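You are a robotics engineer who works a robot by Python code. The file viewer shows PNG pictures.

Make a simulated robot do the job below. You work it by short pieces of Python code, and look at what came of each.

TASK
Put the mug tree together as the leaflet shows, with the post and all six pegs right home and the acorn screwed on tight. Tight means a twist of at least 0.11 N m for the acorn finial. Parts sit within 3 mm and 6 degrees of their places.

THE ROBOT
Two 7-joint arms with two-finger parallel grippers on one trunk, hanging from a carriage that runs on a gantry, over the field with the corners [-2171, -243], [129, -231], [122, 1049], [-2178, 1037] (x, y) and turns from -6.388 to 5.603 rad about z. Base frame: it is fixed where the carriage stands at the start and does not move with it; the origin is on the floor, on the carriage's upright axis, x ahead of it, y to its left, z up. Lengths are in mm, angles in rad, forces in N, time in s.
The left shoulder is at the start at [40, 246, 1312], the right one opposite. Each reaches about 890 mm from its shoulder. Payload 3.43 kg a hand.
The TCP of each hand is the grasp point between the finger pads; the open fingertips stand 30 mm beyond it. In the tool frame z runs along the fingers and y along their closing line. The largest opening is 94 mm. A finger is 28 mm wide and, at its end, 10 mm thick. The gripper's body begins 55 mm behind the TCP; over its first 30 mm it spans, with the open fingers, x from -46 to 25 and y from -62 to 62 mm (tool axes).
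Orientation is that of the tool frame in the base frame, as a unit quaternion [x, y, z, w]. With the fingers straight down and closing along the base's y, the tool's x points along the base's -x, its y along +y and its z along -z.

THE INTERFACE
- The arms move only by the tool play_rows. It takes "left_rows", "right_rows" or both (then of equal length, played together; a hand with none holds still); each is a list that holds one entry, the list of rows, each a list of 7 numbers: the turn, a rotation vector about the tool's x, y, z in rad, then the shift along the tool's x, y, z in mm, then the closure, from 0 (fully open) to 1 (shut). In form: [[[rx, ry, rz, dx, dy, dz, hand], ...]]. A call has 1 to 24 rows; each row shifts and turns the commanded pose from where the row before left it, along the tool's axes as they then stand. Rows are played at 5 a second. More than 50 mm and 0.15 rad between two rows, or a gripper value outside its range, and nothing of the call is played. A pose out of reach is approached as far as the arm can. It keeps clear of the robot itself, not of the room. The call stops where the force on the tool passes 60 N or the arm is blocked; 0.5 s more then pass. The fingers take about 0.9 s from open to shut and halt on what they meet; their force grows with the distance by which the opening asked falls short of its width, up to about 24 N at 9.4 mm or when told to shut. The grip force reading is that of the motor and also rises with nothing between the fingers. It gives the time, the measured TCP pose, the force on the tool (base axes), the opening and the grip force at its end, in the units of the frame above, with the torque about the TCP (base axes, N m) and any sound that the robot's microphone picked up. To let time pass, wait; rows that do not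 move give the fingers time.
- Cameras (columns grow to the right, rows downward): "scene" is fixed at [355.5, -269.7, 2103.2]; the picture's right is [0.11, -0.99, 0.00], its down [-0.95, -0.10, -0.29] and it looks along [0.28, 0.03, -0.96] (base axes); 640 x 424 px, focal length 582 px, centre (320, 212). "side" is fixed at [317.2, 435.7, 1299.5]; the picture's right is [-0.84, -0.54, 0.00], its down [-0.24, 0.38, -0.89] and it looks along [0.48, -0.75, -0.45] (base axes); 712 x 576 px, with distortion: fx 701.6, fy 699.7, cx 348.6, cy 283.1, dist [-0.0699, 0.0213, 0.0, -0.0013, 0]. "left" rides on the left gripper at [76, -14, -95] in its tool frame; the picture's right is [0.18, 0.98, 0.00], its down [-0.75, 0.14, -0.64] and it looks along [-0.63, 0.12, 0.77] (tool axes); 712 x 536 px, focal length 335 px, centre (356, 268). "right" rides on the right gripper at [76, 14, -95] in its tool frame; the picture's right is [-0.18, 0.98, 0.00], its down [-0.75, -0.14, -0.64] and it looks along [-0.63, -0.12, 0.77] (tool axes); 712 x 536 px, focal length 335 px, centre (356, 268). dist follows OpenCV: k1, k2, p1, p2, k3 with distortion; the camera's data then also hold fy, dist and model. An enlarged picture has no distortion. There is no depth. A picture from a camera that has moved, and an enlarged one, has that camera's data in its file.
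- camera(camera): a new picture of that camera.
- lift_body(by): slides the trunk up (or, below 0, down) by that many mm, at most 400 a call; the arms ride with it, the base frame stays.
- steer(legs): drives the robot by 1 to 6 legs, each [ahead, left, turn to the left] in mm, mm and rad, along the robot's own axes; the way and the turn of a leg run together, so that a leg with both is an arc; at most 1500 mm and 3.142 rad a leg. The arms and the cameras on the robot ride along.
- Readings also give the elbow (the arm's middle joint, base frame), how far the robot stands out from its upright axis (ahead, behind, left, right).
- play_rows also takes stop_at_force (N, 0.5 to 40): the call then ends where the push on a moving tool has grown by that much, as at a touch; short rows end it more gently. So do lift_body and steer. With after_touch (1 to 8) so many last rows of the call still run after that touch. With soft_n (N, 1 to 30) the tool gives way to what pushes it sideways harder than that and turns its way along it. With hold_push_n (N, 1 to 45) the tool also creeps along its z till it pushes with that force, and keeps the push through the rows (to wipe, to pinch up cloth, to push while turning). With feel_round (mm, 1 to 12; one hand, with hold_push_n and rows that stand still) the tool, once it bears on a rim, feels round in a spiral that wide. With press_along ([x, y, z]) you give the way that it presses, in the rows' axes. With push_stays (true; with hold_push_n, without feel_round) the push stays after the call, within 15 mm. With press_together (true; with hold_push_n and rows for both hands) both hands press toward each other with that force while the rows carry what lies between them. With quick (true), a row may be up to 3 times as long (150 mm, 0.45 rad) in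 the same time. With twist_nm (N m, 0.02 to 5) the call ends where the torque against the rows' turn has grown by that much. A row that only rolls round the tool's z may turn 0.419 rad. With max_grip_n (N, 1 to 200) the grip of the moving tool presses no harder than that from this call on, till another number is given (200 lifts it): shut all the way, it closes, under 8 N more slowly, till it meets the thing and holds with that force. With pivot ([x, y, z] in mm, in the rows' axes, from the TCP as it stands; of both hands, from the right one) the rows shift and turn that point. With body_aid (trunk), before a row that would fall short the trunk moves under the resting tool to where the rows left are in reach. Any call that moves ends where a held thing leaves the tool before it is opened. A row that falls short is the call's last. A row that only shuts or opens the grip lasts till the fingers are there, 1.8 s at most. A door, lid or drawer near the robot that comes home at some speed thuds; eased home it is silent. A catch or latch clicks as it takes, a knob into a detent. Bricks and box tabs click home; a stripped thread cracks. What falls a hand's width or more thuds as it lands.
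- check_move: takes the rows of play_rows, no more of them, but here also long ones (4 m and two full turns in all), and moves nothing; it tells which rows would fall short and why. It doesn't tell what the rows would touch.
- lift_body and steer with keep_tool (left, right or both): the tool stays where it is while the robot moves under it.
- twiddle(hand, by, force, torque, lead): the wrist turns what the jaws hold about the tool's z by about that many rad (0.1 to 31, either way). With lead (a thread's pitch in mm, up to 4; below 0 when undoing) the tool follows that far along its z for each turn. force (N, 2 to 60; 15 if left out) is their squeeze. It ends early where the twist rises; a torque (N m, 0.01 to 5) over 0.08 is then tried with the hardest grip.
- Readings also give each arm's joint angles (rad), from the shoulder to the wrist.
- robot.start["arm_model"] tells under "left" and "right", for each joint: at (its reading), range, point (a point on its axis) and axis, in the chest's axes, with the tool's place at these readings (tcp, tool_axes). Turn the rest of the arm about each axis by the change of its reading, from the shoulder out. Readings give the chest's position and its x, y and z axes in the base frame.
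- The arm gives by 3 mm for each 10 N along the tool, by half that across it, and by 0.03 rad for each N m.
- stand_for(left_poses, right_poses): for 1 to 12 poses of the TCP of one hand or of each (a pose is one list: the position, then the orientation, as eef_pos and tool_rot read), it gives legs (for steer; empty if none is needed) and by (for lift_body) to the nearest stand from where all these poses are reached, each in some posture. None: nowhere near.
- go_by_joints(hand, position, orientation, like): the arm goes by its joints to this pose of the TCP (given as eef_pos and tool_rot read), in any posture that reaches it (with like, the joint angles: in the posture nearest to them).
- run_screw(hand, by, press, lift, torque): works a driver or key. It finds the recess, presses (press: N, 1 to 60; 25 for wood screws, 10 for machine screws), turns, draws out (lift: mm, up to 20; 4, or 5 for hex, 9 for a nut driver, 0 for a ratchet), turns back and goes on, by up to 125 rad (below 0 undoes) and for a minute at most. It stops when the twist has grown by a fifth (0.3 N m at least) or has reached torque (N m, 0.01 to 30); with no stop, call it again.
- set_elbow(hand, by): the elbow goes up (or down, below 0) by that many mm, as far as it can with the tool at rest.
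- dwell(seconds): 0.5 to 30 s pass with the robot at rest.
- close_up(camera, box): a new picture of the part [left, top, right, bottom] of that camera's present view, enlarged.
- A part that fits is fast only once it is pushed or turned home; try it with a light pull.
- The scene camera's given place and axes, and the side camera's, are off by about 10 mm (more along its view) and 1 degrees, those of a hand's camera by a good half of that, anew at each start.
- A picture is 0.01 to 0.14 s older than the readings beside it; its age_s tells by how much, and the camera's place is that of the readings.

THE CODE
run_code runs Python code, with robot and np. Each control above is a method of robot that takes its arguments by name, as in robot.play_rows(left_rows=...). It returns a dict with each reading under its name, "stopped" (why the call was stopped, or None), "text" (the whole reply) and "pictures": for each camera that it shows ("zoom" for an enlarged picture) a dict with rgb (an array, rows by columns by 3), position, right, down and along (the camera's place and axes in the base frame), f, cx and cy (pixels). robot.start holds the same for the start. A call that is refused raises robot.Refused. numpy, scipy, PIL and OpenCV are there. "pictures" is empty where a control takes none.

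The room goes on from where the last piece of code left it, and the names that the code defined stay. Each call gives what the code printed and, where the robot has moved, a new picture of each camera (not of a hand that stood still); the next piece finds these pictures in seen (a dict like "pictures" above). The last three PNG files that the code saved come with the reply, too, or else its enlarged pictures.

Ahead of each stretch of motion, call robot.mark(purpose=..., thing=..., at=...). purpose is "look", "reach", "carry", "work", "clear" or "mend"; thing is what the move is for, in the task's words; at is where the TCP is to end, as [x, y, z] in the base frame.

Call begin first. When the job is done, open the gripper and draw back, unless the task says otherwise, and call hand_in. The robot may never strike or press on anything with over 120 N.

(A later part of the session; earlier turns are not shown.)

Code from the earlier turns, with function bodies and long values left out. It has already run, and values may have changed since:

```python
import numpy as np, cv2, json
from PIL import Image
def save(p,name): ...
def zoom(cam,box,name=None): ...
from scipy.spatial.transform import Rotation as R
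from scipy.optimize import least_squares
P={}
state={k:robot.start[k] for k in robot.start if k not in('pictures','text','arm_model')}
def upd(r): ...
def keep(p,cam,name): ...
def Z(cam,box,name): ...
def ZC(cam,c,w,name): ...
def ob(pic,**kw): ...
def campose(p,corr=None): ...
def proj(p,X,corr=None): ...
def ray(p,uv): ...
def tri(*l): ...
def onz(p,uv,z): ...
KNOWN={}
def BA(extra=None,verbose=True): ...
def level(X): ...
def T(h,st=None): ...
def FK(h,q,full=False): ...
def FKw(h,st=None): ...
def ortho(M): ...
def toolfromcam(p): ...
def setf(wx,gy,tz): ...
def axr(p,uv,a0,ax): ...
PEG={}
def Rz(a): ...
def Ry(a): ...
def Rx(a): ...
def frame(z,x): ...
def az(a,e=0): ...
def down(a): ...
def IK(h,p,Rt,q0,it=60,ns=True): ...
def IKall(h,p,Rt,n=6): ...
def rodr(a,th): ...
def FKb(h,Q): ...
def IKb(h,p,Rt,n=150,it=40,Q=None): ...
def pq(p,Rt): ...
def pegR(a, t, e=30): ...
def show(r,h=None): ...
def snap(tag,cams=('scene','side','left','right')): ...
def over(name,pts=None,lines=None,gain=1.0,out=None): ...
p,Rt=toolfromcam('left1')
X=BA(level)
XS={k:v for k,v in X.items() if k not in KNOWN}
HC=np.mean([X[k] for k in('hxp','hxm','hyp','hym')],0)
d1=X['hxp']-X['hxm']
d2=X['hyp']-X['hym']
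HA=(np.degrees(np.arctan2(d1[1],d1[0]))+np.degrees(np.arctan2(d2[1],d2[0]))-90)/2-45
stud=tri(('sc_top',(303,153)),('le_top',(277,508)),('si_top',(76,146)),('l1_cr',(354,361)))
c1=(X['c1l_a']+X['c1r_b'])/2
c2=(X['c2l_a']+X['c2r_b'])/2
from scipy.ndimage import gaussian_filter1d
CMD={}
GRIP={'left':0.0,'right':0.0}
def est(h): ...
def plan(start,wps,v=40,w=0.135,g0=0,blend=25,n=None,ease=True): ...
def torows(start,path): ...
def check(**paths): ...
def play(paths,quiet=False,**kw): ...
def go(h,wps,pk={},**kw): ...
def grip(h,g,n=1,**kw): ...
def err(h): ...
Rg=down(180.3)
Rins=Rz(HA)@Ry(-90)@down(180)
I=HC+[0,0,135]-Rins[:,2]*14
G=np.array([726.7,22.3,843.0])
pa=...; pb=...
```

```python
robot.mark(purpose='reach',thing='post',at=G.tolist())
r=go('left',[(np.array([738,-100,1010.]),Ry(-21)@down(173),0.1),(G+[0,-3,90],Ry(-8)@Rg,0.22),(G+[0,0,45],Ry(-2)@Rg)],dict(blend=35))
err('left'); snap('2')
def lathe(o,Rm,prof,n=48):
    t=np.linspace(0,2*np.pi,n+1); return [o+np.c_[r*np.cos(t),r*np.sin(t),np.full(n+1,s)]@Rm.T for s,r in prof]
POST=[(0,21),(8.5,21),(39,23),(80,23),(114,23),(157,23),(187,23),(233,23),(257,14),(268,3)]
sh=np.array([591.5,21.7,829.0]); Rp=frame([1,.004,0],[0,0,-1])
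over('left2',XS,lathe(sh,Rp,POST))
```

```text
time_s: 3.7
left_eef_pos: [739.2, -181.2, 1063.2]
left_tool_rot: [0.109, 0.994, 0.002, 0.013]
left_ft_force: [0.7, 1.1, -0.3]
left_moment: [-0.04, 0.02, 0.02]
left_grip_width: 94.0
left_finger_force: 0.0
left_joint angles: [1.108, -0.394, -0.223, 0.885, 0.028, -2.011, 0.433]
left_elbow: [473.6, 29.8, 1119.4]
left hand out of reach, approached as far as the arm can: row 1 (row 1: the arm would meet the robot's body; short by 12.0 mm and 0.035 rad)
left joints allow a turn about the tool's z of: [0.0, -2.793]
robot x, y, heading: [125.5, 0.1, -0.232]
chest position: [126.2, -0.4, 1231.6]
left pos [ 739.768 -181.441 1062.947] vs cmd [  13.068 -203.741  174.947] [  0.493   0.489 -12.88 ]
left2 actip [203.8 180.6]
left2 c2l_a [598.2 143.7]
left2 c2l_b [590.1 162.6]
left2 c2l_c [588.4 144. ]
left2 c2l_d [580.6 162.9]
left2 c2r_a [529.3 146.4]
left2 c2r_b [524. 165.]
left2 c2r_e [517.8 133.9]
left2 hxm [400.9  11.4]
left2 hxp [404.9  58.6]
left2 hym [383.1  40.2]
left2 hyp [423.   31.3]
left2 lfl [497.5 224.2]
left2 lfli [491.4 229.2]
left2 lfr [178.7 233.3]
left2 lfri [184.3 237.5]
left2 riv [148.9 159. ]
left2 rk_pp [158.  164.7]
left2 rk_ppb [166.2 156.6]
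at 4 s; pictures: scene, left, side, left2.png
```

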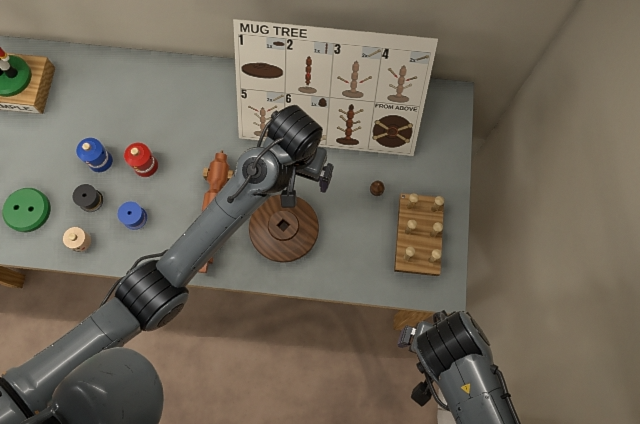

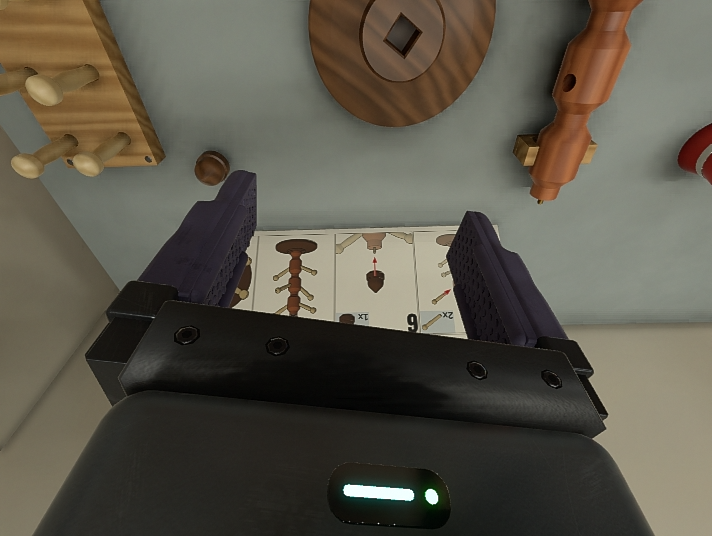

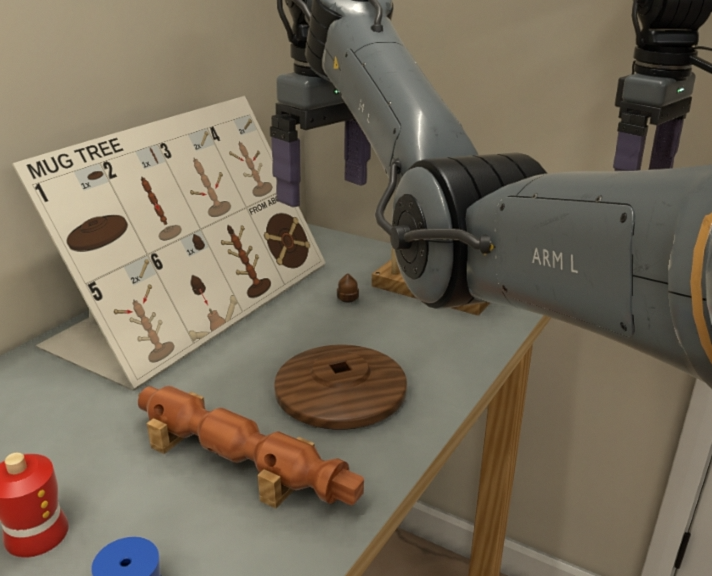

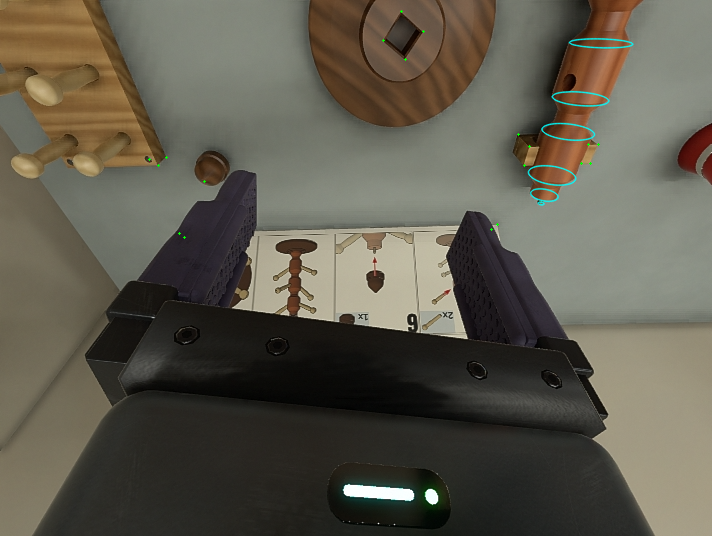

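```python
import time
def play(paths,quiet=False,**kw):
    n=len(next(iter(paths.values()))); rows={h:torows(CMD[h],pa) for h,pa in paths.items()}
    k=int(np.ceil(n/24)); cut=[round(n*i/k) for i in range(k+1)]
    for a,b in zip(cut,cut[1:]):
        r=upd(robot.play_rows(**{h+'_rows':[v[a:b]] for h,v in rows.items()},**kw))
        for h in paths: CMD[h]=paths[h][b-1][:2]; GRIP[h]=paths[h][b-1][2]
        short='out of reach' in r['text']
        if r['stopped'] or short: break
    if not quiet or r['stopped'] or short: show(r,next(iter(paths)) if len(paths)==1 and not BOTH[0] else None)
    if r['stopped'] or short or 'hold_push_n' in kw or 'soft_n' in kw:
        for h in paths: CMD[h]=est(h)
    if short: raise RuntimeError('fell short')
    return r
BOTH=[False]
def chest(): return np.array(state['chest position']),ortho(np.array(state['chest axes']).T)
def sols(h,p,Rt,n=300):
    c,C=chest(); m,Q=IKb(h,C.T@(p-c),C.T@Rt,n=n); return m,Q,(FKb(h,Q)[2][:,3]@C.T+c if len(m) else [])
p=G+[0,0,80]; Rt=Ry(-8)@Rg
m,Q,E=sols('left',p,Rt); i=np.flatnonzero(abs(Q[:,2])<1.0)[0]; print(m[i],Q[i],E[i])
r=show(robot.go_by_joints(hand='left',position=p.tolist(),orientation=R.from_matrix(Rt).as_quat().tolist(),like=Q[i].tolist()),'left')
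CMD['left']=(p,Rt); GRIP['left']=0; time.sleep(.3); err('left'); snap('2')
over('left2',None,lathe(sh,Rp,POST))
```

```text
0.02672105463838581 [ 0.53  -0.018 -0.249  1.583  0.121 -1.98   0.357] [409.965 172.221 954.858]
Traceback (most recent call last):
  File "code25", line 21, in <module>
    r=show(robot.go_by_joints(hand='left',position=p.tolist(),orientation=R.from_matrix(Rt).as_quat().tolist(),like=Q[i].tolist()),'left')
           ~~~~~~~~~~~~~~~~~~^^^^^^^^^^^^^^^^^^^^^^^^^^^^^^^^^^^^^^^^^^^^^^^^^^^^^^^^^^^^^^^^^^^^^^^^^^^^^^^^^^^^^^^^^^^^^^^^^^^^^
Refused: it found no way there; nothing moved
at 4 s; pictures: scene, side
```

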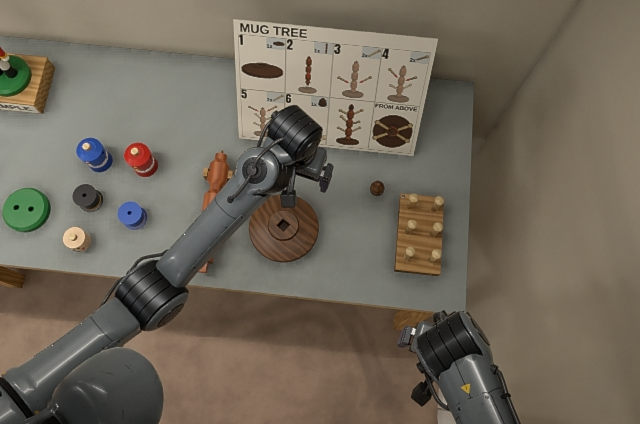

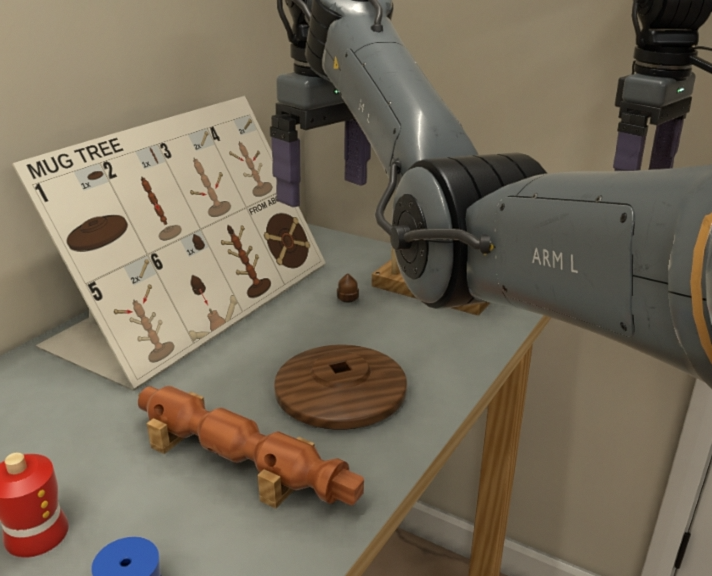

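```python
p=G+[0,0,90]; Rt=Ry(-6)@Rg
m,Q,E=sols('left',p,Rt); i=0; print(m[i],Q[i],E[i])
c,C=chest(); q0=np.array(state['left_joint angles'])
for u in np.linspace(0,1,7):
    t,Rm=FK('left',q0+u*(Q[i]-q0)); print((c+C@t).round(),(C@Rm)[:,2])
r=show(robot.go_by_joints(hand='left',position=p.tolist(),orientation=R.from_matrix(Rt).as_quat().tolist(),like=Q[i].tolist()),'left')
CMD['left']=(p,Rt); GRIP['left']=0; time.sleep(.3); err('left'); snap('2')
over('left2',None,lathe(sh,Rp,POST))
```

```text
0.37886534688020235 [ 1.849  0.348 -2.159  1.443 -1.087  0.218  2.902] [ 552.605  247.088 1304.828]
[ 741. -181. 1063.] [ 0.027  0.002 -1.   ]
[ 813. -213. 1165.] [ 0.635 -0.039 -0.772]
[ 818. -270. 1235.] [ 0.874 -0.251 -0.417]
[ 788. -313. 1216.] [ 0.806 -0.506 -0.308]
[ 766. -287. 1118.] [ 0.626 -0.584 -0.517]
[ 757. -165. 1003.] [ 0.413 -0.373 -0.831]
[727.  22. 933.] [ 0.105  0.    -0.995]
time_s: 7.7
left_eef_pos: [726.5, 21.1, 932.5]
left_tool_rot: [-0.005, 0.999, -0.001, 0.053]
left_ft_force: [0.6, 0.4, -0.5]
left_moment: [0.01, -0.03, -0.01]
left_grip_width: 94.0
left_finger_force: 0.0
left_joint angles: [1.812, 0.367, -2.094, 1.426, -1.14, 0.183, 2.873]
left_elbow: [556.0, 251.7, 1293.9]
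robot x, y, heading: [125.5, 0.1, -0.232]
chest position: [126.2, -1.2, 1231.5]
left pos [726.56   21.507 932.337] vs cmd [-0.14  -0.793 -0.663] [-0.082 -0.047  0.232]
at 8 s; pictures: scene, left, side, left2.png
```

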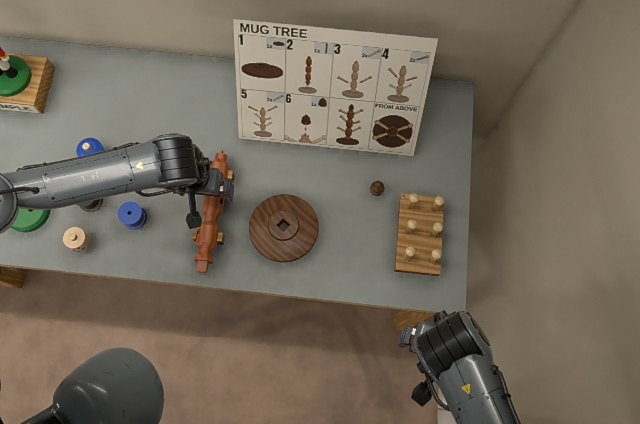

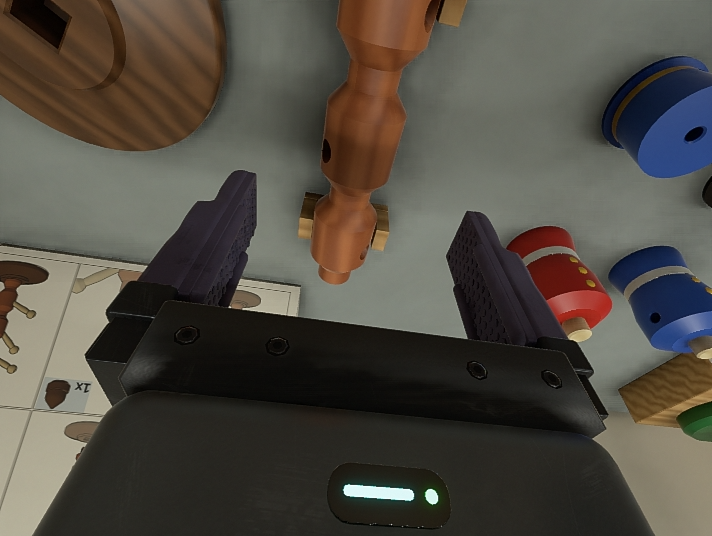

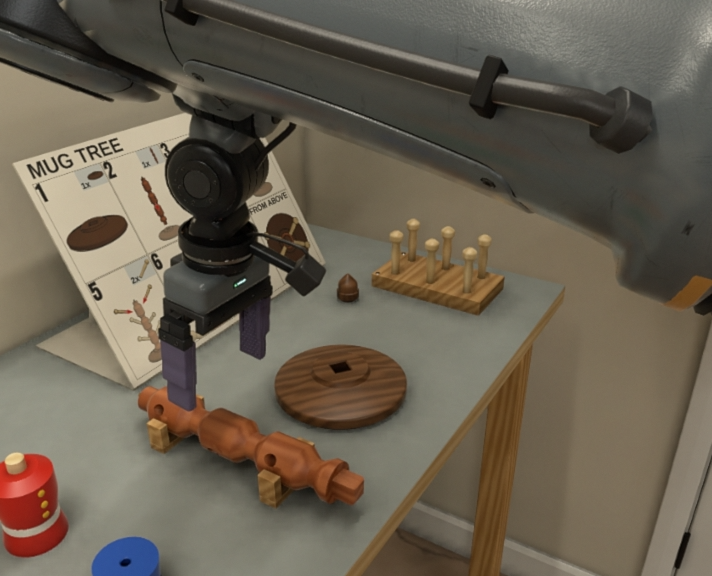

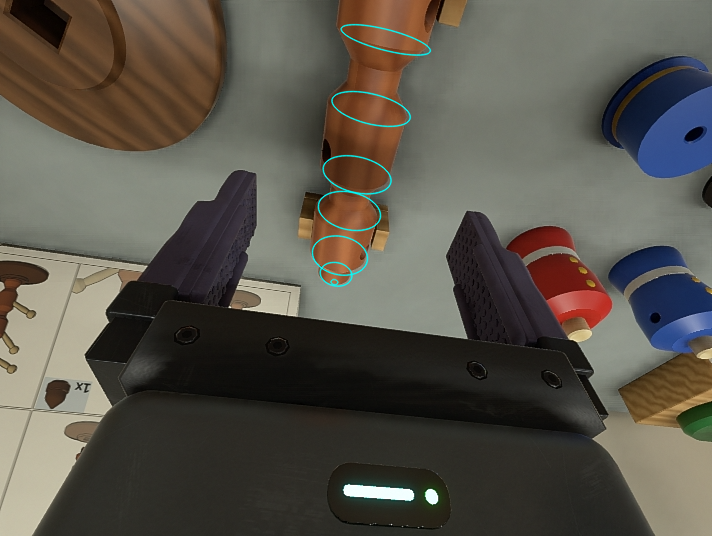

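```python
ZC('left',(345,230),130,'l2_cr'); ZC('left',(50,40),130,'l2_h'); ZC('side',(215,375),140,'s2_f')
over('l2_cr',XS,gain=1.2); over('l2_h',XS,gain=1.3)
p,Rt=toolfromcam('l2_cr'); print(p,FKw('left')[0])
over('s2_f',{f'{x}{y}':p+Rt@[x,y,30] for x in(14,-14) for y in(48,-48)},gain=1.3)
```

```text
l2_cr c2l_a [604.4 281.4]
l2_cr c2l_b [571.1 383.6]
l2_cr c2l_c [537.  270.2]
l2_cr c2l_d [505.9 373.4]
l2_cr c2r_a [117.8 200.6]
l2_cr c2r_b [110.  309.5]
l2_cr c2r_e [148.6  60.7]
l2_h hxp [353.4 298.1]
l2_h hym [55.8 74.6]
l2_h hyp [428.7  95.2]
[726.62   21.914 932.173] [727.947  22.105 933.08 ]
s2_f 1448 [275.5 444.5]
s2_f 14-48 [592.4 204.1]
s2_f -1448 [164.2 385.1]
s2_f -14-48 [487.  154.3]
at 8 s; pictures: l2_cr.png, l2_h.png, s2_f.png
```

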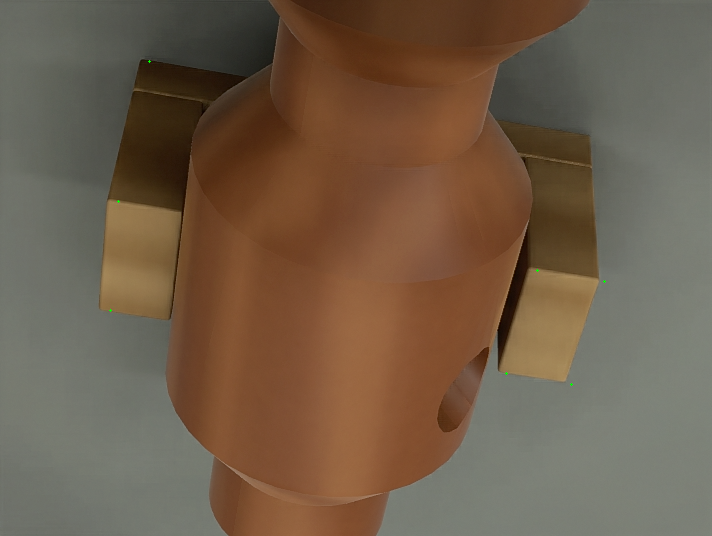

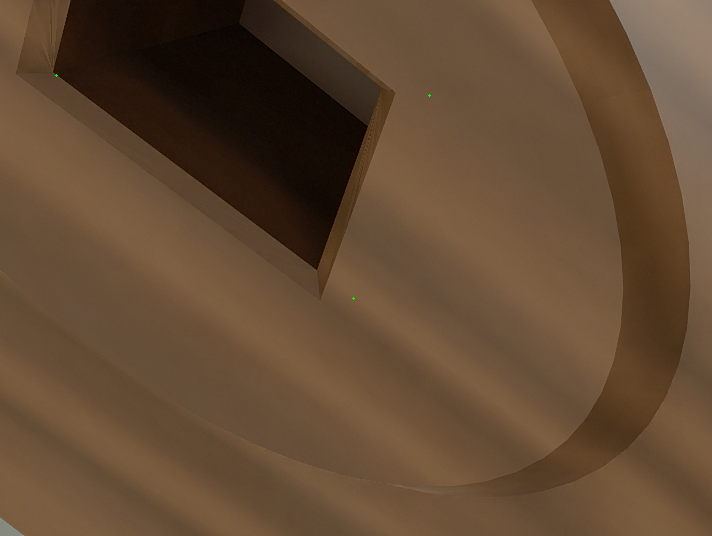

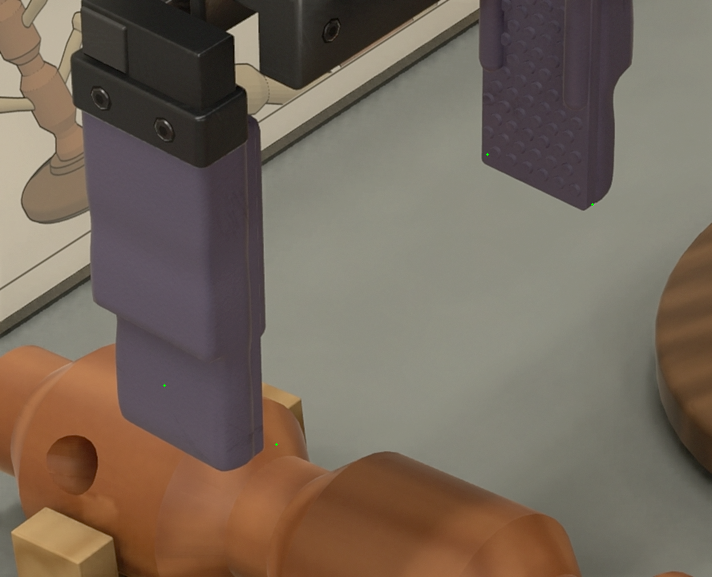

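```python
def moved(p,c,x):
    q=dict(p); campose(q); dR=R.from_rotvec(x[3:]).as_matrix()
    q['position']=c+x[:3]+dR@(np.array(p['position'])-c); q['_R']=dR@q['_R']; return q
def locate(h,wobs,tobs=(),sp=2.0,sr=.006,apply=True):
    """wobs: (pic,world point,uv) in the hand camera; tobs: (pic,tool point,uv) in other cameras"""
    c,Rt=toolfromcam(keep(robot.camera(camera=h)['pictures'][h],h,'_t'))
    def res(x):
        dR=R.from_rotvec(x[3:]).as_matrix()
        r=[(proj(moved(P[n],c,x),W)-uv)/np.hypot(1.5,.25*P[n]['f']/np.linalg.norm(W-P[n]['position'])) for n,W,uv in wobs]+[(proj(n,c+x[:3]+dR@Rt@np.array(t,float))-uv)/2.5 for n,t,uv in tobs]
        return np.r_[np.ravel(r),x[:3]/sp,x[3:]/sr]
    s=least_squares(res,np.zeros(6),x_scale='jac'); print('offset',s.x[:3],np.degrees(s.x[3:]),'res',s.fun[:-6].round(1))
    return s.x
x=locate('left',[('l2_cr',X[k],uv) for k,uv in dict(c2l_a=(599,278),c2l_b=(566,381),c2l_c=(529,267),c2l_d=(499,371),c2r_a=(107,199),c2r_b=(100,309),c2r_e=(140,59)).items()]+[('l2_h',X[k],uv) for k,uv in dict(hxp=(321,299),hym=(16,72),hyp=(395,93)).items()],
 [('s2_f',(14,48,30),(264,456)),('s2_f',(14,-48,30),(585,211)),('s2_f',(-14,-48,30),(482,161))])
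cc,_=toolfromcam('l2_cr'); q=moved(P['l2_cr'],cc,x)
for uv in[(191,150),(532,200),(167,378),(470,425)]: print(axr(q,uv,sh,Rp[:,2]))
```

```text
offset [ 0.764  1.535 -1.378] [ 0.093 -0.168 -0.333] res [-0.5  0.1 -0.3  0.1  0.3  0.2  0.3  0.1  0.   0.2  0.3  0.  -0.6 -0.3  0.1 -0.6  0.7  0.6 -0.8 -0.6  0.6 -1.3  0.3  0.8 -0.5  0.6]
[190.712 -23.427]
[187.392  22.341]
[232.717 -23.105]
[229.864  22.678]
at 8 s; pictures: none, as the robot has not moved
```

```python
G=np.array([726.0,20.8,844.8]); Rg=down(180.4)
robot.mark(purpose='reach',thing='post',at=G.tolist())
pa=plan(CMD['left'],[(G+[0,0,35],Rg,.25),(G,Rg,.3)],v=25)+[(G,Rg,1.0)]
print(check(left=pa))
r=play({'left':pa}); time.sleep(.3); err('left'); snap('3')
over('side3',None,lathe(sh,Rp,POST))
```

```text
every row is in reach
time_s: 10.2
left_eef_pos: [727.9, 21.0, 844.0]
left_tool_rot: [-0.003, 1.0, 0.0, -0.001]
left_ft_force: [0.2, 1.8, 0.1]
left_moment: [0.03, -0.01, -0.04]
left_grip_width: 45.3
left_finger_force: 23.5
left_joint angles: [1.595, 0.295, -2.068, 1.187, -1.122, 0.202, 2.737]
left_elbow: [559.1, 223.0, 1228.5]
left joints allow a turn about the tool's z of: [5.934, -0.349]
robot x, y, heading: [125.5, 0.2, -0.23]
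chest position: [125.8, 0.2, 1232.1]
left pos [727.436  20.919 844.759] vs cmd [ 1.436  0.119 -0.041] [ 0.046  0.135 -0.084]
at 10 s; pictures: scene, left, side, side3.png
```

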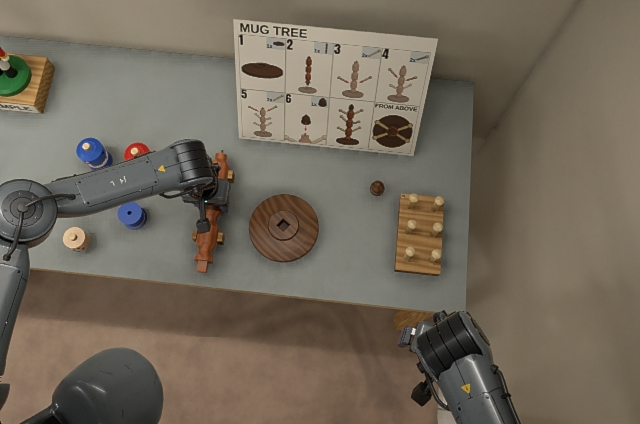

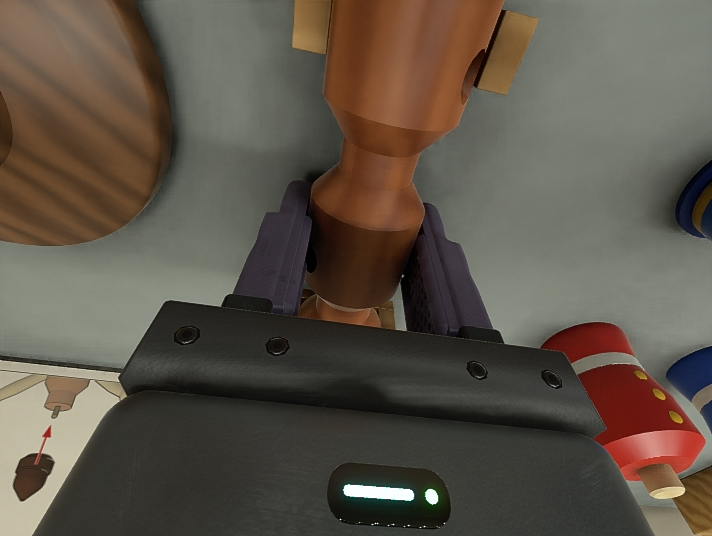

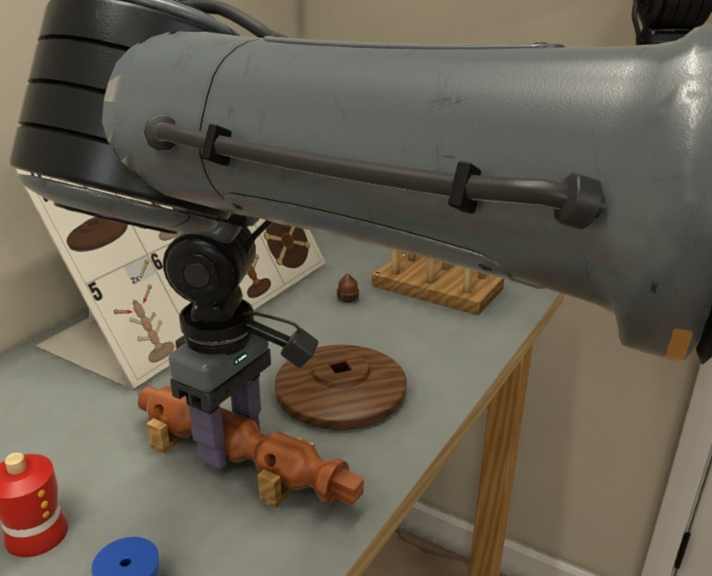

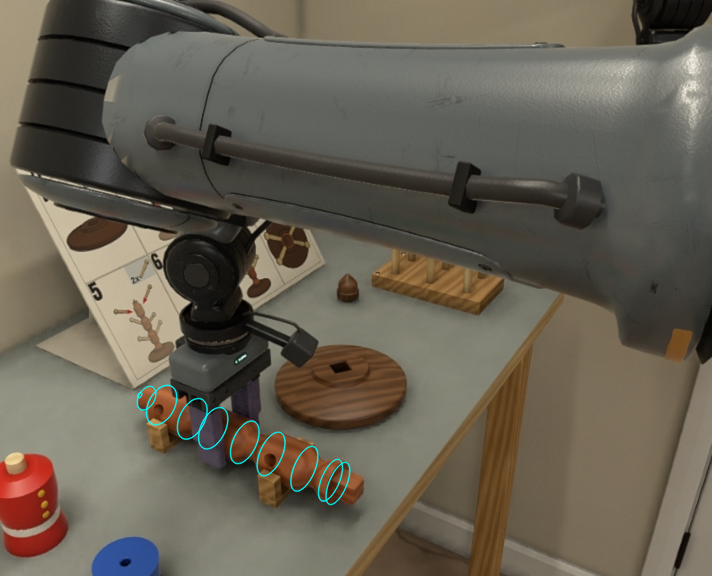

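```python
ZC('side',(310,475),125,'s3_ten'); ZC('left',(415,70),280,'l3_cr'); ZC('scene',(208,245),106,'c3_ten')
over('s3_ten',XS,gain=1.2); over('l3_cr',XS,gain=1.2); over('c3_ten',XS,gain=1.2)
```

```text
s3_ten c1l_a [157.5 332.5]
s3_ten c1l_b [ 65.3 289.1]
s3_ten c1l_c [191.1 296.6]
s3_ten c1l_d [100.7 255.5]
s3_ten c1r_a [381.4 109.4]
s3_ten c1r_b [295.   72.8]
s3_ten c1r_e [386.  248.8]
s3_ten tl [480.7 317. ]
s3_ten tr [544.5 250.9]
l3_cr c1l_a [667.4  40.2]
l3_cr c1l_b [587.3 230.5]
l3_cr c1l_c [585.1  23. ]
l3_cr c1l_d [514.5 214.6]
l3_cr c1r_b [ 55.7 111.3]
c3_ten c1l_a [220.9 171. ]
c3_ten c1l_b [229.6 119.5]
c3_ten c1l_c [247.4 173. ]
c3_ten c1l_d [255.9 122.2]
c3_ten c1r_a [401.7 189.8]
c3_ten c1r_b [410.  139.2]
c3_ten c1r_e [415.6 211.1]
c3_ten tl [260.4 304.1]
c3_ten tr [315.8 310.4]
at 10 s; pictures: s3_ten.png, l3_cr.png, c3_ten.png
```

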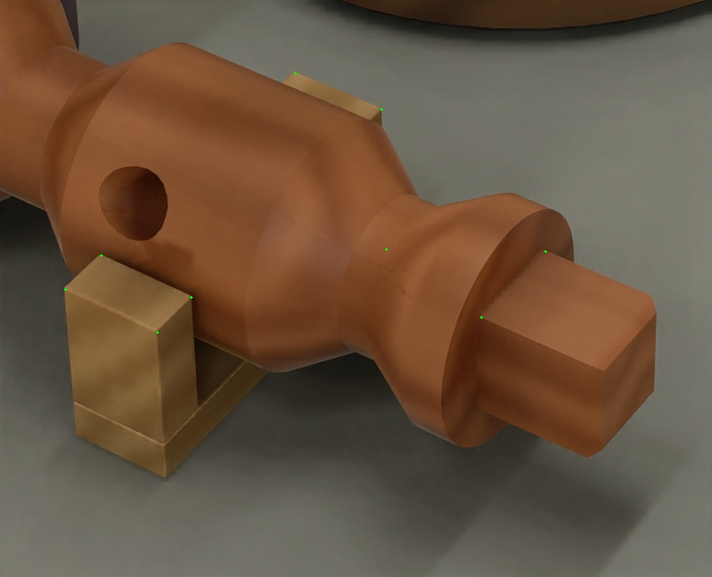

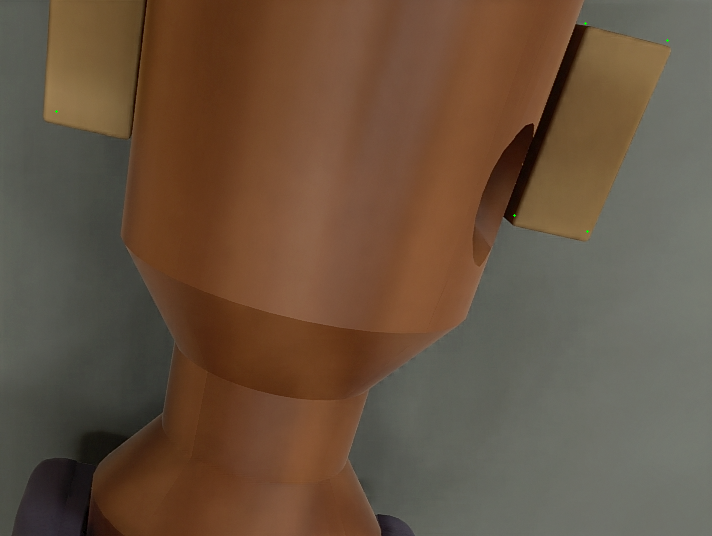

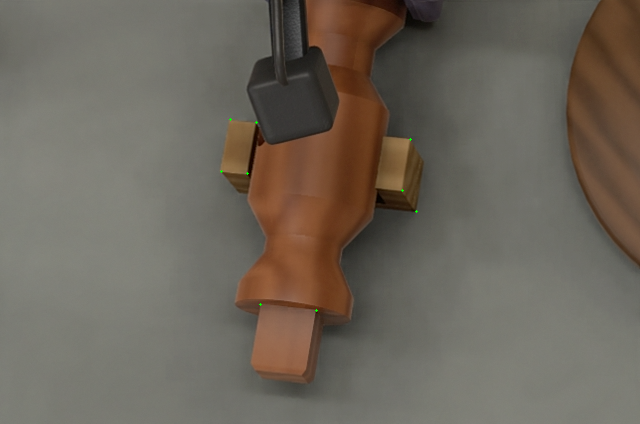

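```python
# post frame: z along the post, x down (as it lies), y = +y
TO=[('s3_ten',(-1,-1,0),(544,251)),('s3_ten',(-1,1,0),(480,317)),('s3_ten',(1,1,0),(481,410)),('s3_ten',(-1,-1,1),(650,294)),('s3_ten',(1,1,1),(588,457)),('s3_ten',(-1,1,2),(606,372)),('s3_ten',(-1,-1,2),(656,314)),('s3_ten',(1,-1,2),(654,392)),('s3_ten',(1,1,2),(603,451)),
('ri_ten',(-1,-1,0),(454,190)),('ri_ten',(-1,1,0),(570,175)),('ri_ten',(1,-1,0),(387,145)),('ri_ten',(1,-1,1),(429,45)),('ri_ten',(1,-1,2),(446,36)),('ri_ten',(-1,-1,2),(509,71)),('ri_ten',(-1,1,2),(610,57)),('ri_ten',(1,1,2),(545,22)),('ri_ten',(-1,1,1),(619,68)),
('le_ten',(-1,-1,0),(372,154)),('le_ten',(-1,1,0),(457,172)),('c3_ten',(-1,-1,0),(316,310)),('c3_ten',(-1,1,0),(260,304))]
def tpt(k,d): return np.array([k[0]*(d[3] if k[2]==2 else d[0]),k[1]*(d[3] if k[2]==2 else d[0]),[0,-d[1],-d[2]][k[2]]])
def f(x):
    Rm=frame(stud-x[:3],[0,0,-1])@Rz(x[3]); return np.ravel([proj(n,x[:3]+Rm@tpt(k,x[4:]))-uv for n,k,uv in TO])
s=least_squares(f,np.r_[sh,0,10,22,24,8.5]); print(s.x,s.fun.round(1)); TD=s.x[4:]
sh=s.x[:3]; Rp=frame(stud-sh,[0,0,-1])@Rz(s.x[3])
x=locate('left',[('l3_cr',X[k],uv) for k,uv in dict(c1l_a=(671,45),c1l_b=(588,241),c1l_c=(587,26),c1l_d=(513,225),c1r_b=(43,121)).items()],sr=.003)
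c,Rt=toolfromcam('l3_cr'); c=c+x[:3]; Rt=R.from_rotvec(x[3:]).as_matrix()@Rt
HP=(Rt.T@(sh-c),Rt.T@Rp); print(HP)
def toolfor(o,Ro,H): 
    Rt=Ro@H[1].T; return o-Rt@H[0],Rt
I,Rins=toolfor(HC,Rz(HA),HP); print(I,Rins)
wp=[(G+[0,0,45],Rg),(I+[0,0,75],Rins),(I+[0,0,38],Rins)]
pa=plan(CMD['left'],wp,g0=1); print(len(pa),check(left=pa))
for p,Rm,g in pa: print((p+Rm@(HP[0]+HP[1]@[0,0,-24])).round(),(p+Rm@(HP[0]+HP[1]@[0,0,60])).round(),(p+Rm@[100,-14,-110]).round())
```

```text
[591.482  21.31  829.158   1.883  10.044  21.453  23.642   8.495] [ 0.2 -0.5  0.7  0.4 -1.  -0.4  1.1  2.4 -1.   1.4 -0.9  0.2  1.3 -0.5  0.8 -0.8  0.1 -0.2  0.9  0.3 -0.5 -1.4 -0.6 -0.3 -0.2 -0.2  1.5  0.1  0.3
  1.6 -0.3  0.3 -0.5 -0.9  0.8  2.3 -0.3 -0.3 -2.2  0.5 -0.4  0.3  0.8  0.1]
offset [-0.545  0.804 -3.57 ] [-0.001 -0.034 -0.081] res [-0.1  0.3  0.2 -0.4 -0.4  0.9  0.4 -0.4  0.1 -0.7]
(array([134.918,   0.137,  13.074]), array([[ 0.   ,  0.001, -1.   ],
       [ 0.031,  1.   ,  0.001],
       [ 1.   , -0.031,  0.   ]]))
[ 683.934 -136.042  967.027] [[ 0.001  0.616  0.788]
 [ 0.     0.788 -0.616]
 [-1.     0.001  0.   ]]
16 every row is in reach
[567.  20. 852.] [651.  20. 852.] [626.   6. 975.]
[567.  17. 873.] [650.  17. 877.] [620.   5. 999.]
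[567.  10. 867.] [650.   6. 881.] [604.   1. 999.]
[570.   2. 861.] [650.  -4. 885.] [591.  -3. 996.]
[575.  -7. 855.] [652. -16. 889.] [579.  -7. 992.]
[582. -17. 850.] [654. -27. 893.] [570. -12. 987.]
[592. -29. 847.] [657. -40. 899.] [564. -17. 981.]
[603. -42. 845.] [661. -53. 905.] [560. -22. 974.]
[616. -55. 846.] [666. -66. 912.] [559. -29. 967.]
[630. -70. 848.] [671. -80. 920.] [560. -37. 961.]
[645. -86. 852.] [677. -95. 930.] [563. -45. 955.]
[ 660. -104.  859.] [ 682. -110.  940.] [569. -55. 949.]
[ 676. -122.  869.] [ 688. -125.  952.] [577. -65. 945.]
[ 691. -139.  878.] [ 693. -140.  962.] [586. -76. 940.]
[ 694. -144.  860.] [ 694. -144.  944.] [589. -79. 919.]
[ 694. -144.  846.] [ 694. -144.  930.] [589. -79. 905.]
at 10 s; pictures: scene, side
```

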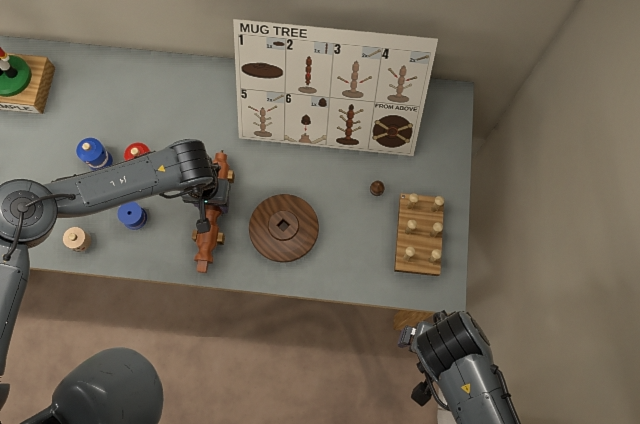

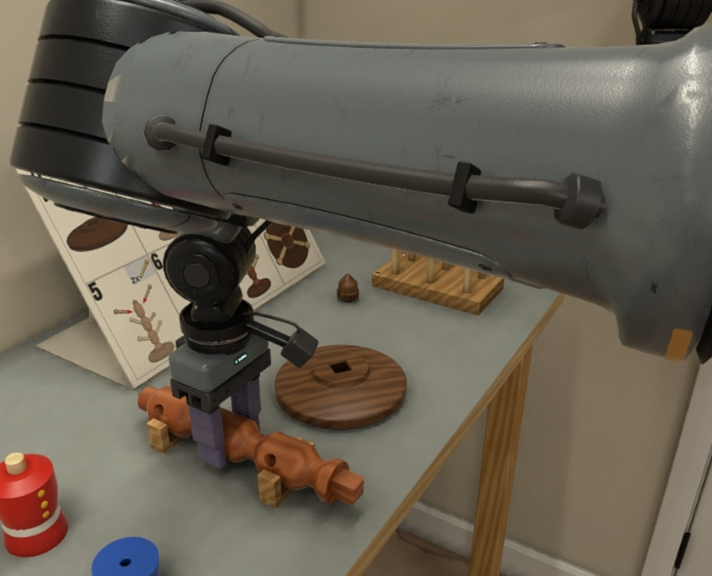

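```python
robot.mark(purpose='carry',thing='post',at=I.tolist())
r=go('left',[(G+[0,0,62],Rg),(I+[0,0,78],Rins),(I+[0,0,35],Rins)],dict(v=30,w=.125)); time.sleep(.4); err('left'); snap('4')
```

```text
time_s: 14.4
left_eef_pos: [684.1, -135.3, 1002.5]
left_tool_rot: [0.229, 0.669, -0.23, 0.669]
left_ft_force: [-0.2, -1.0, -1.9]
left_moment: [-0.03, 0.02, -0.01]
left_grip_width: 45.3
left_finger_force: 24.0
left_joint angles: [1.583, 0.271, -2.508, 1.789, 1.173, -0.976, 1.276]
left_elbow: [560.9, 225.9, 1213.3]
left joints allow a turn about the tool's z of: [4.189, -2.967]
robot x, y, heading: [125.5, 0.1, -0.232]
chest position: [125.8, -0.1, 1232.5]
left pos [ 684.473 -136.192 1002.641] vs cmd [ 0.539 -0.15   0.614] [-0.094  0.048  0.105]
at 14 s; pictures: scene, left, side
```

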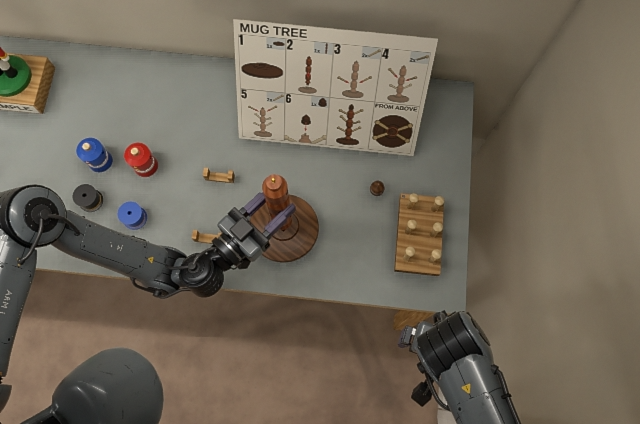

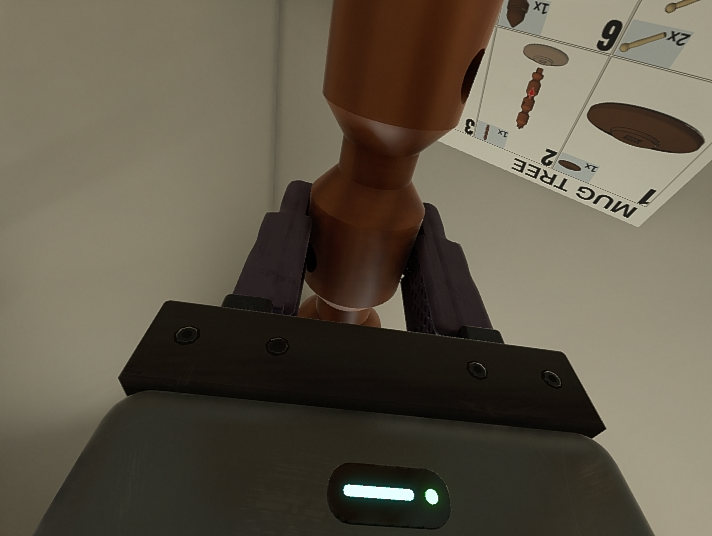

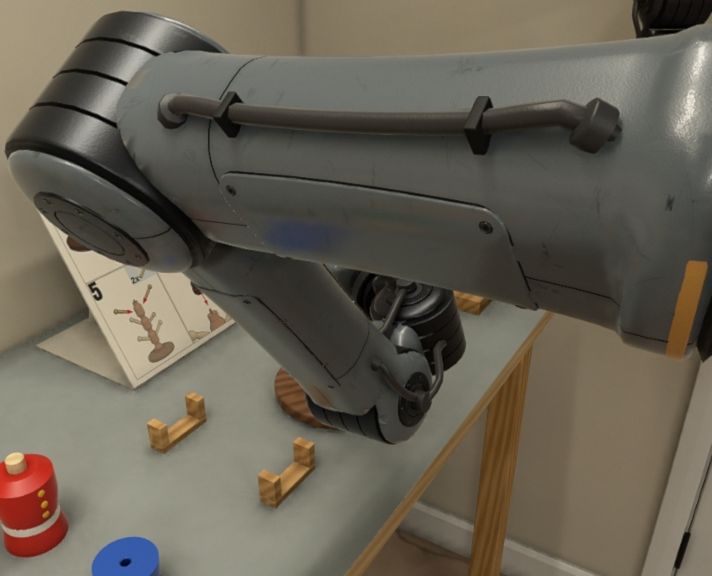

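```python
def tenon(o,Rm):
    L=[[o+Rm@tpt((a,b,k),TD) for a,b in((1,1),(1,-1),(-1,-1),(-1,1),(1,1))] for k in(0,2)]; return L
c,Rt=est('left'); o=c+Rt@HP[0]; Ro=Rt@HP[1]; print(o)
ZC('right',(670,215),90,'r4'); ZC('scene',(280,205),110,'c4')
over('r4',XS,tenon(o,Ro),gain=1.4); over('c4',XS,lathe(o,Ro,[POST[i] for i in(0,3,7,8,9)]),gain=1.2); save(P['right4'],'a.png')
```

```text
[ 694.859 -144.292  867.732]
r4 hxm [620.3 189.6]
r4 hxp [615.  361.2]
r4 hym [479.2 332.1]
c4 c2r_a [39.7 57.2]
c4 c2r_b [46.3 10.9]
c4 c2r_e [51.6 86.5]
c4 hxm [340.  368.9]
c4 hxp [337.9 287.1]
c4 hym [381.7 326.5]
c4 hyp [296.5 329.6]
at 14 s; pictures: r4.png, c4.png, a.png
```

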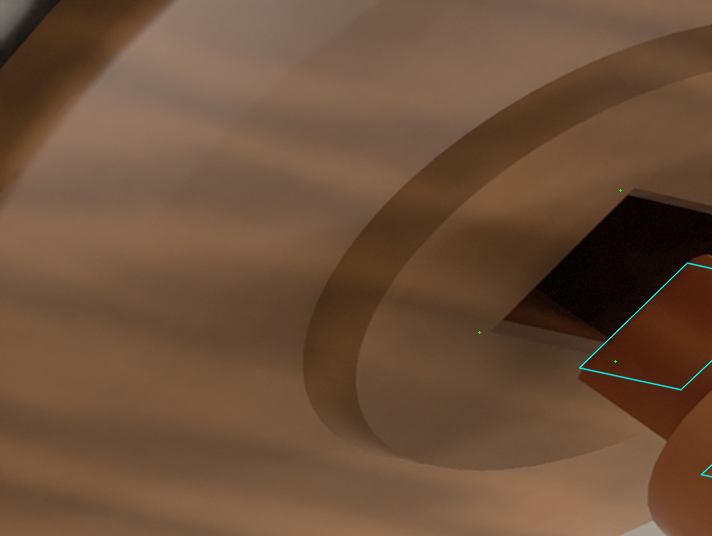

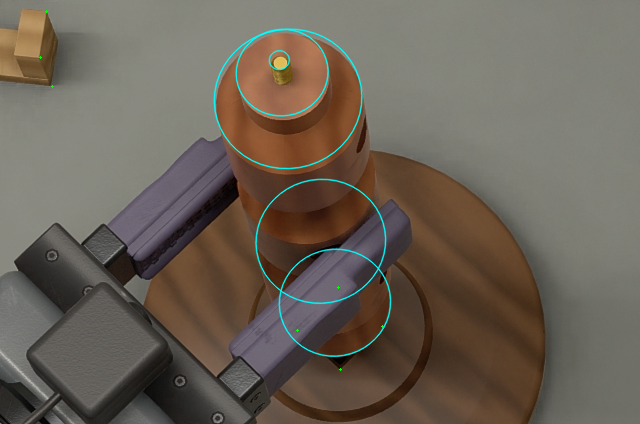

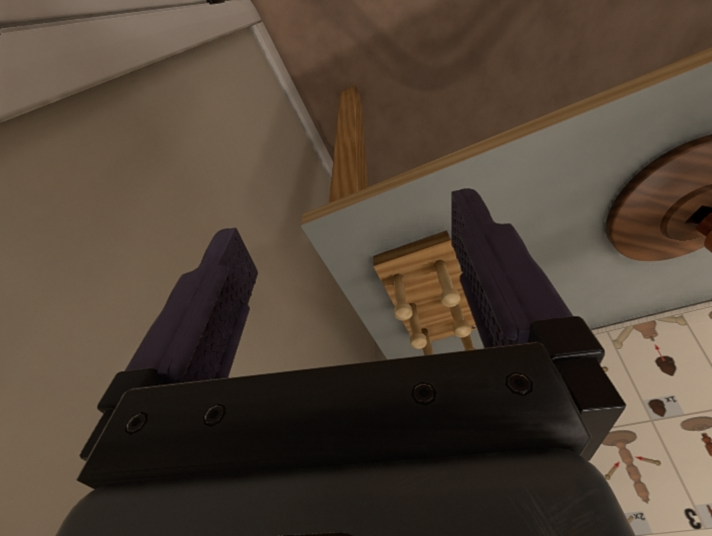

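```python
robot.mark(purpose='work',thing='post',at=I.tolist())
pa=plan(CMD['left'],[(I+[0,0.3,-1],Rins)],g0=1,v=4,ease=False)
r=play({'left':pa},stop_at_force=10); print(r['stopped']); err('left'); print(est('left')[0]-I)
ZC('right',(670,215),90,'r5'); over('r5',gain=1.4)
```

```text
time_s: 16.6
left_eef_pos: [685.5, -136.1, 967.3]
left_tool_rot: [0.23, 0.669, -0.231, 0.668]
left_ft_force: [-0.5, 0.9, 2.2]
left_moment: [0.04, 0.03, 0.01]
left_grip_width: 45.3
left_finger_force: 24.0
left_joint angles: [1.325, 0.384, -2.258, 1.723, 1.108, -0.794, 1.089]
left_elbow: [541.0, 260.7, 1136.3]
left joints allow a turn about the tool's z of: [4.189, -3.142]
robot x, y, heading: [125.5, 0.1, -0.232]
chest position: [125.9, -0.1, 1231.7]
None
left pos [ 685.541 -136.626  967.831] vs cmd [ 1.607 -0.884  1.804] [-0.095  0.101  0.014]
[ 1.607 -0.584  0.804]
at 17 s; pictures: scene, left, side, r5.png
```

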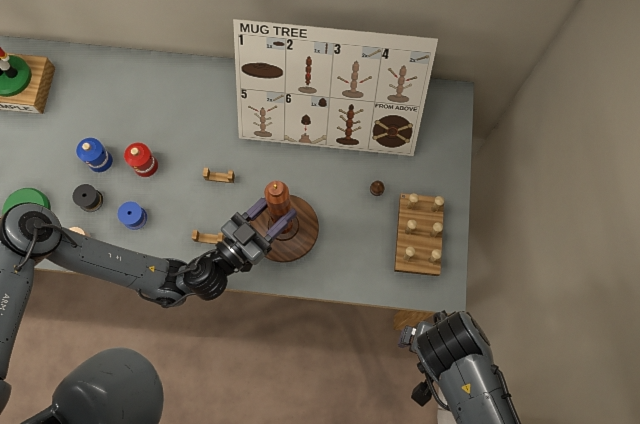

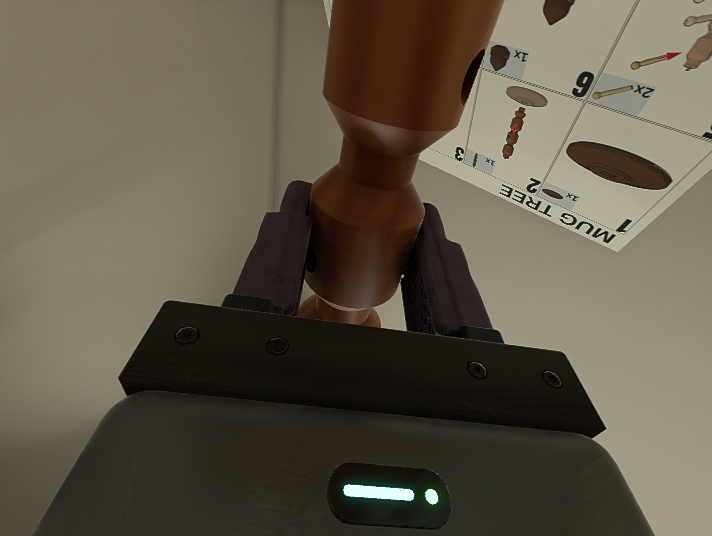

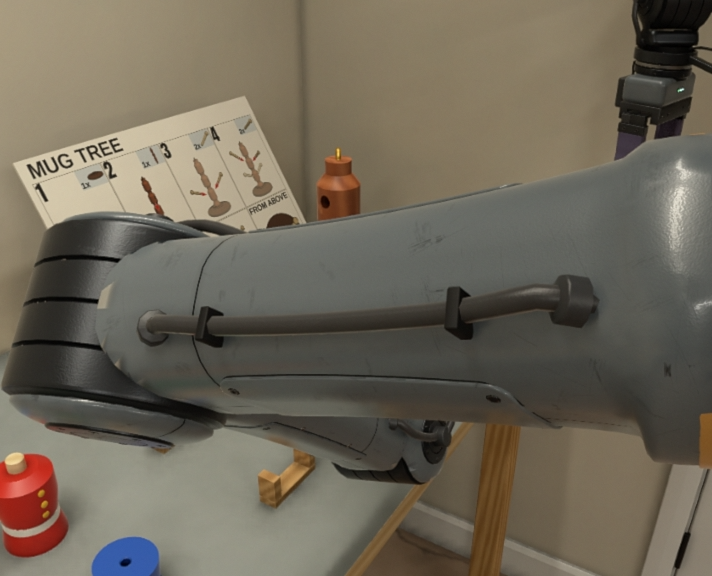

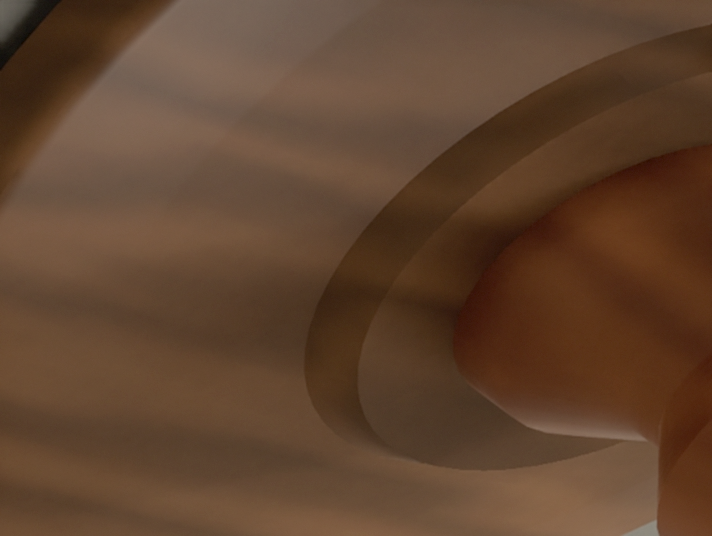

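```python
ZC('side',(338,180),120,'s5'); ZC('left',(370,200),240,'l5')
CMD['left']=est('left'); z0=CMD['left'][0].copy()
r=grip('left',1.0,8,hold_push_n=28,press_along=[1,0,0]); print(est('left')[0]-z0)
ZC('right',(670,215),90,'r6'); ZC('side',(338,180),120,'s6'); ZC('left',(370,200),240,'l6')
def pair(a,b,out,gain=1.3):
    im=np.hstack([P[a]['rgb'],P[b]['rgb']]); Image.fromarray(np.clip((im/255.)**(1/gain)*255,0,255).astype(np.uint8)).save(out+'.png')
over('r6',None,lathe(HC,np.eye(3),POST[:2]),gain=1.4,out='a'); pair('s5','s6','b'); pair('l5','l6','c')
```

```text
time_s: 18.6
left_eef_pos: [687.5, -137.2, 956.3]
left_tool_rot: [0.226, 0.662, -0.235, 0.675]
left_ft_force: [-2.0, 1.8, 18.7]
left_mean force: [-2.51, 1.84, 18.07]
left_moment: [-0.16, -0.25, 0.0]
left_grip_width: 45.3
left_finger_force: 24.1
left_joint angles: [1.286, 0.367, -2.257, 1.672, 1.141, -0.759, 1.08]
left_elbow: [543.2, 256.7, 1121.2]
left joints allow a turn about the tool's z of: [4.189, -3.142]
robot x, y, heading: [125.5, 0.1, -0.232]
chest position: [125.4, -0.6, 1231.4]
[  1.858  -0.825 -10.841]
at 19 s; pictures: scene, left, side, a.png, b.png, c.png
```

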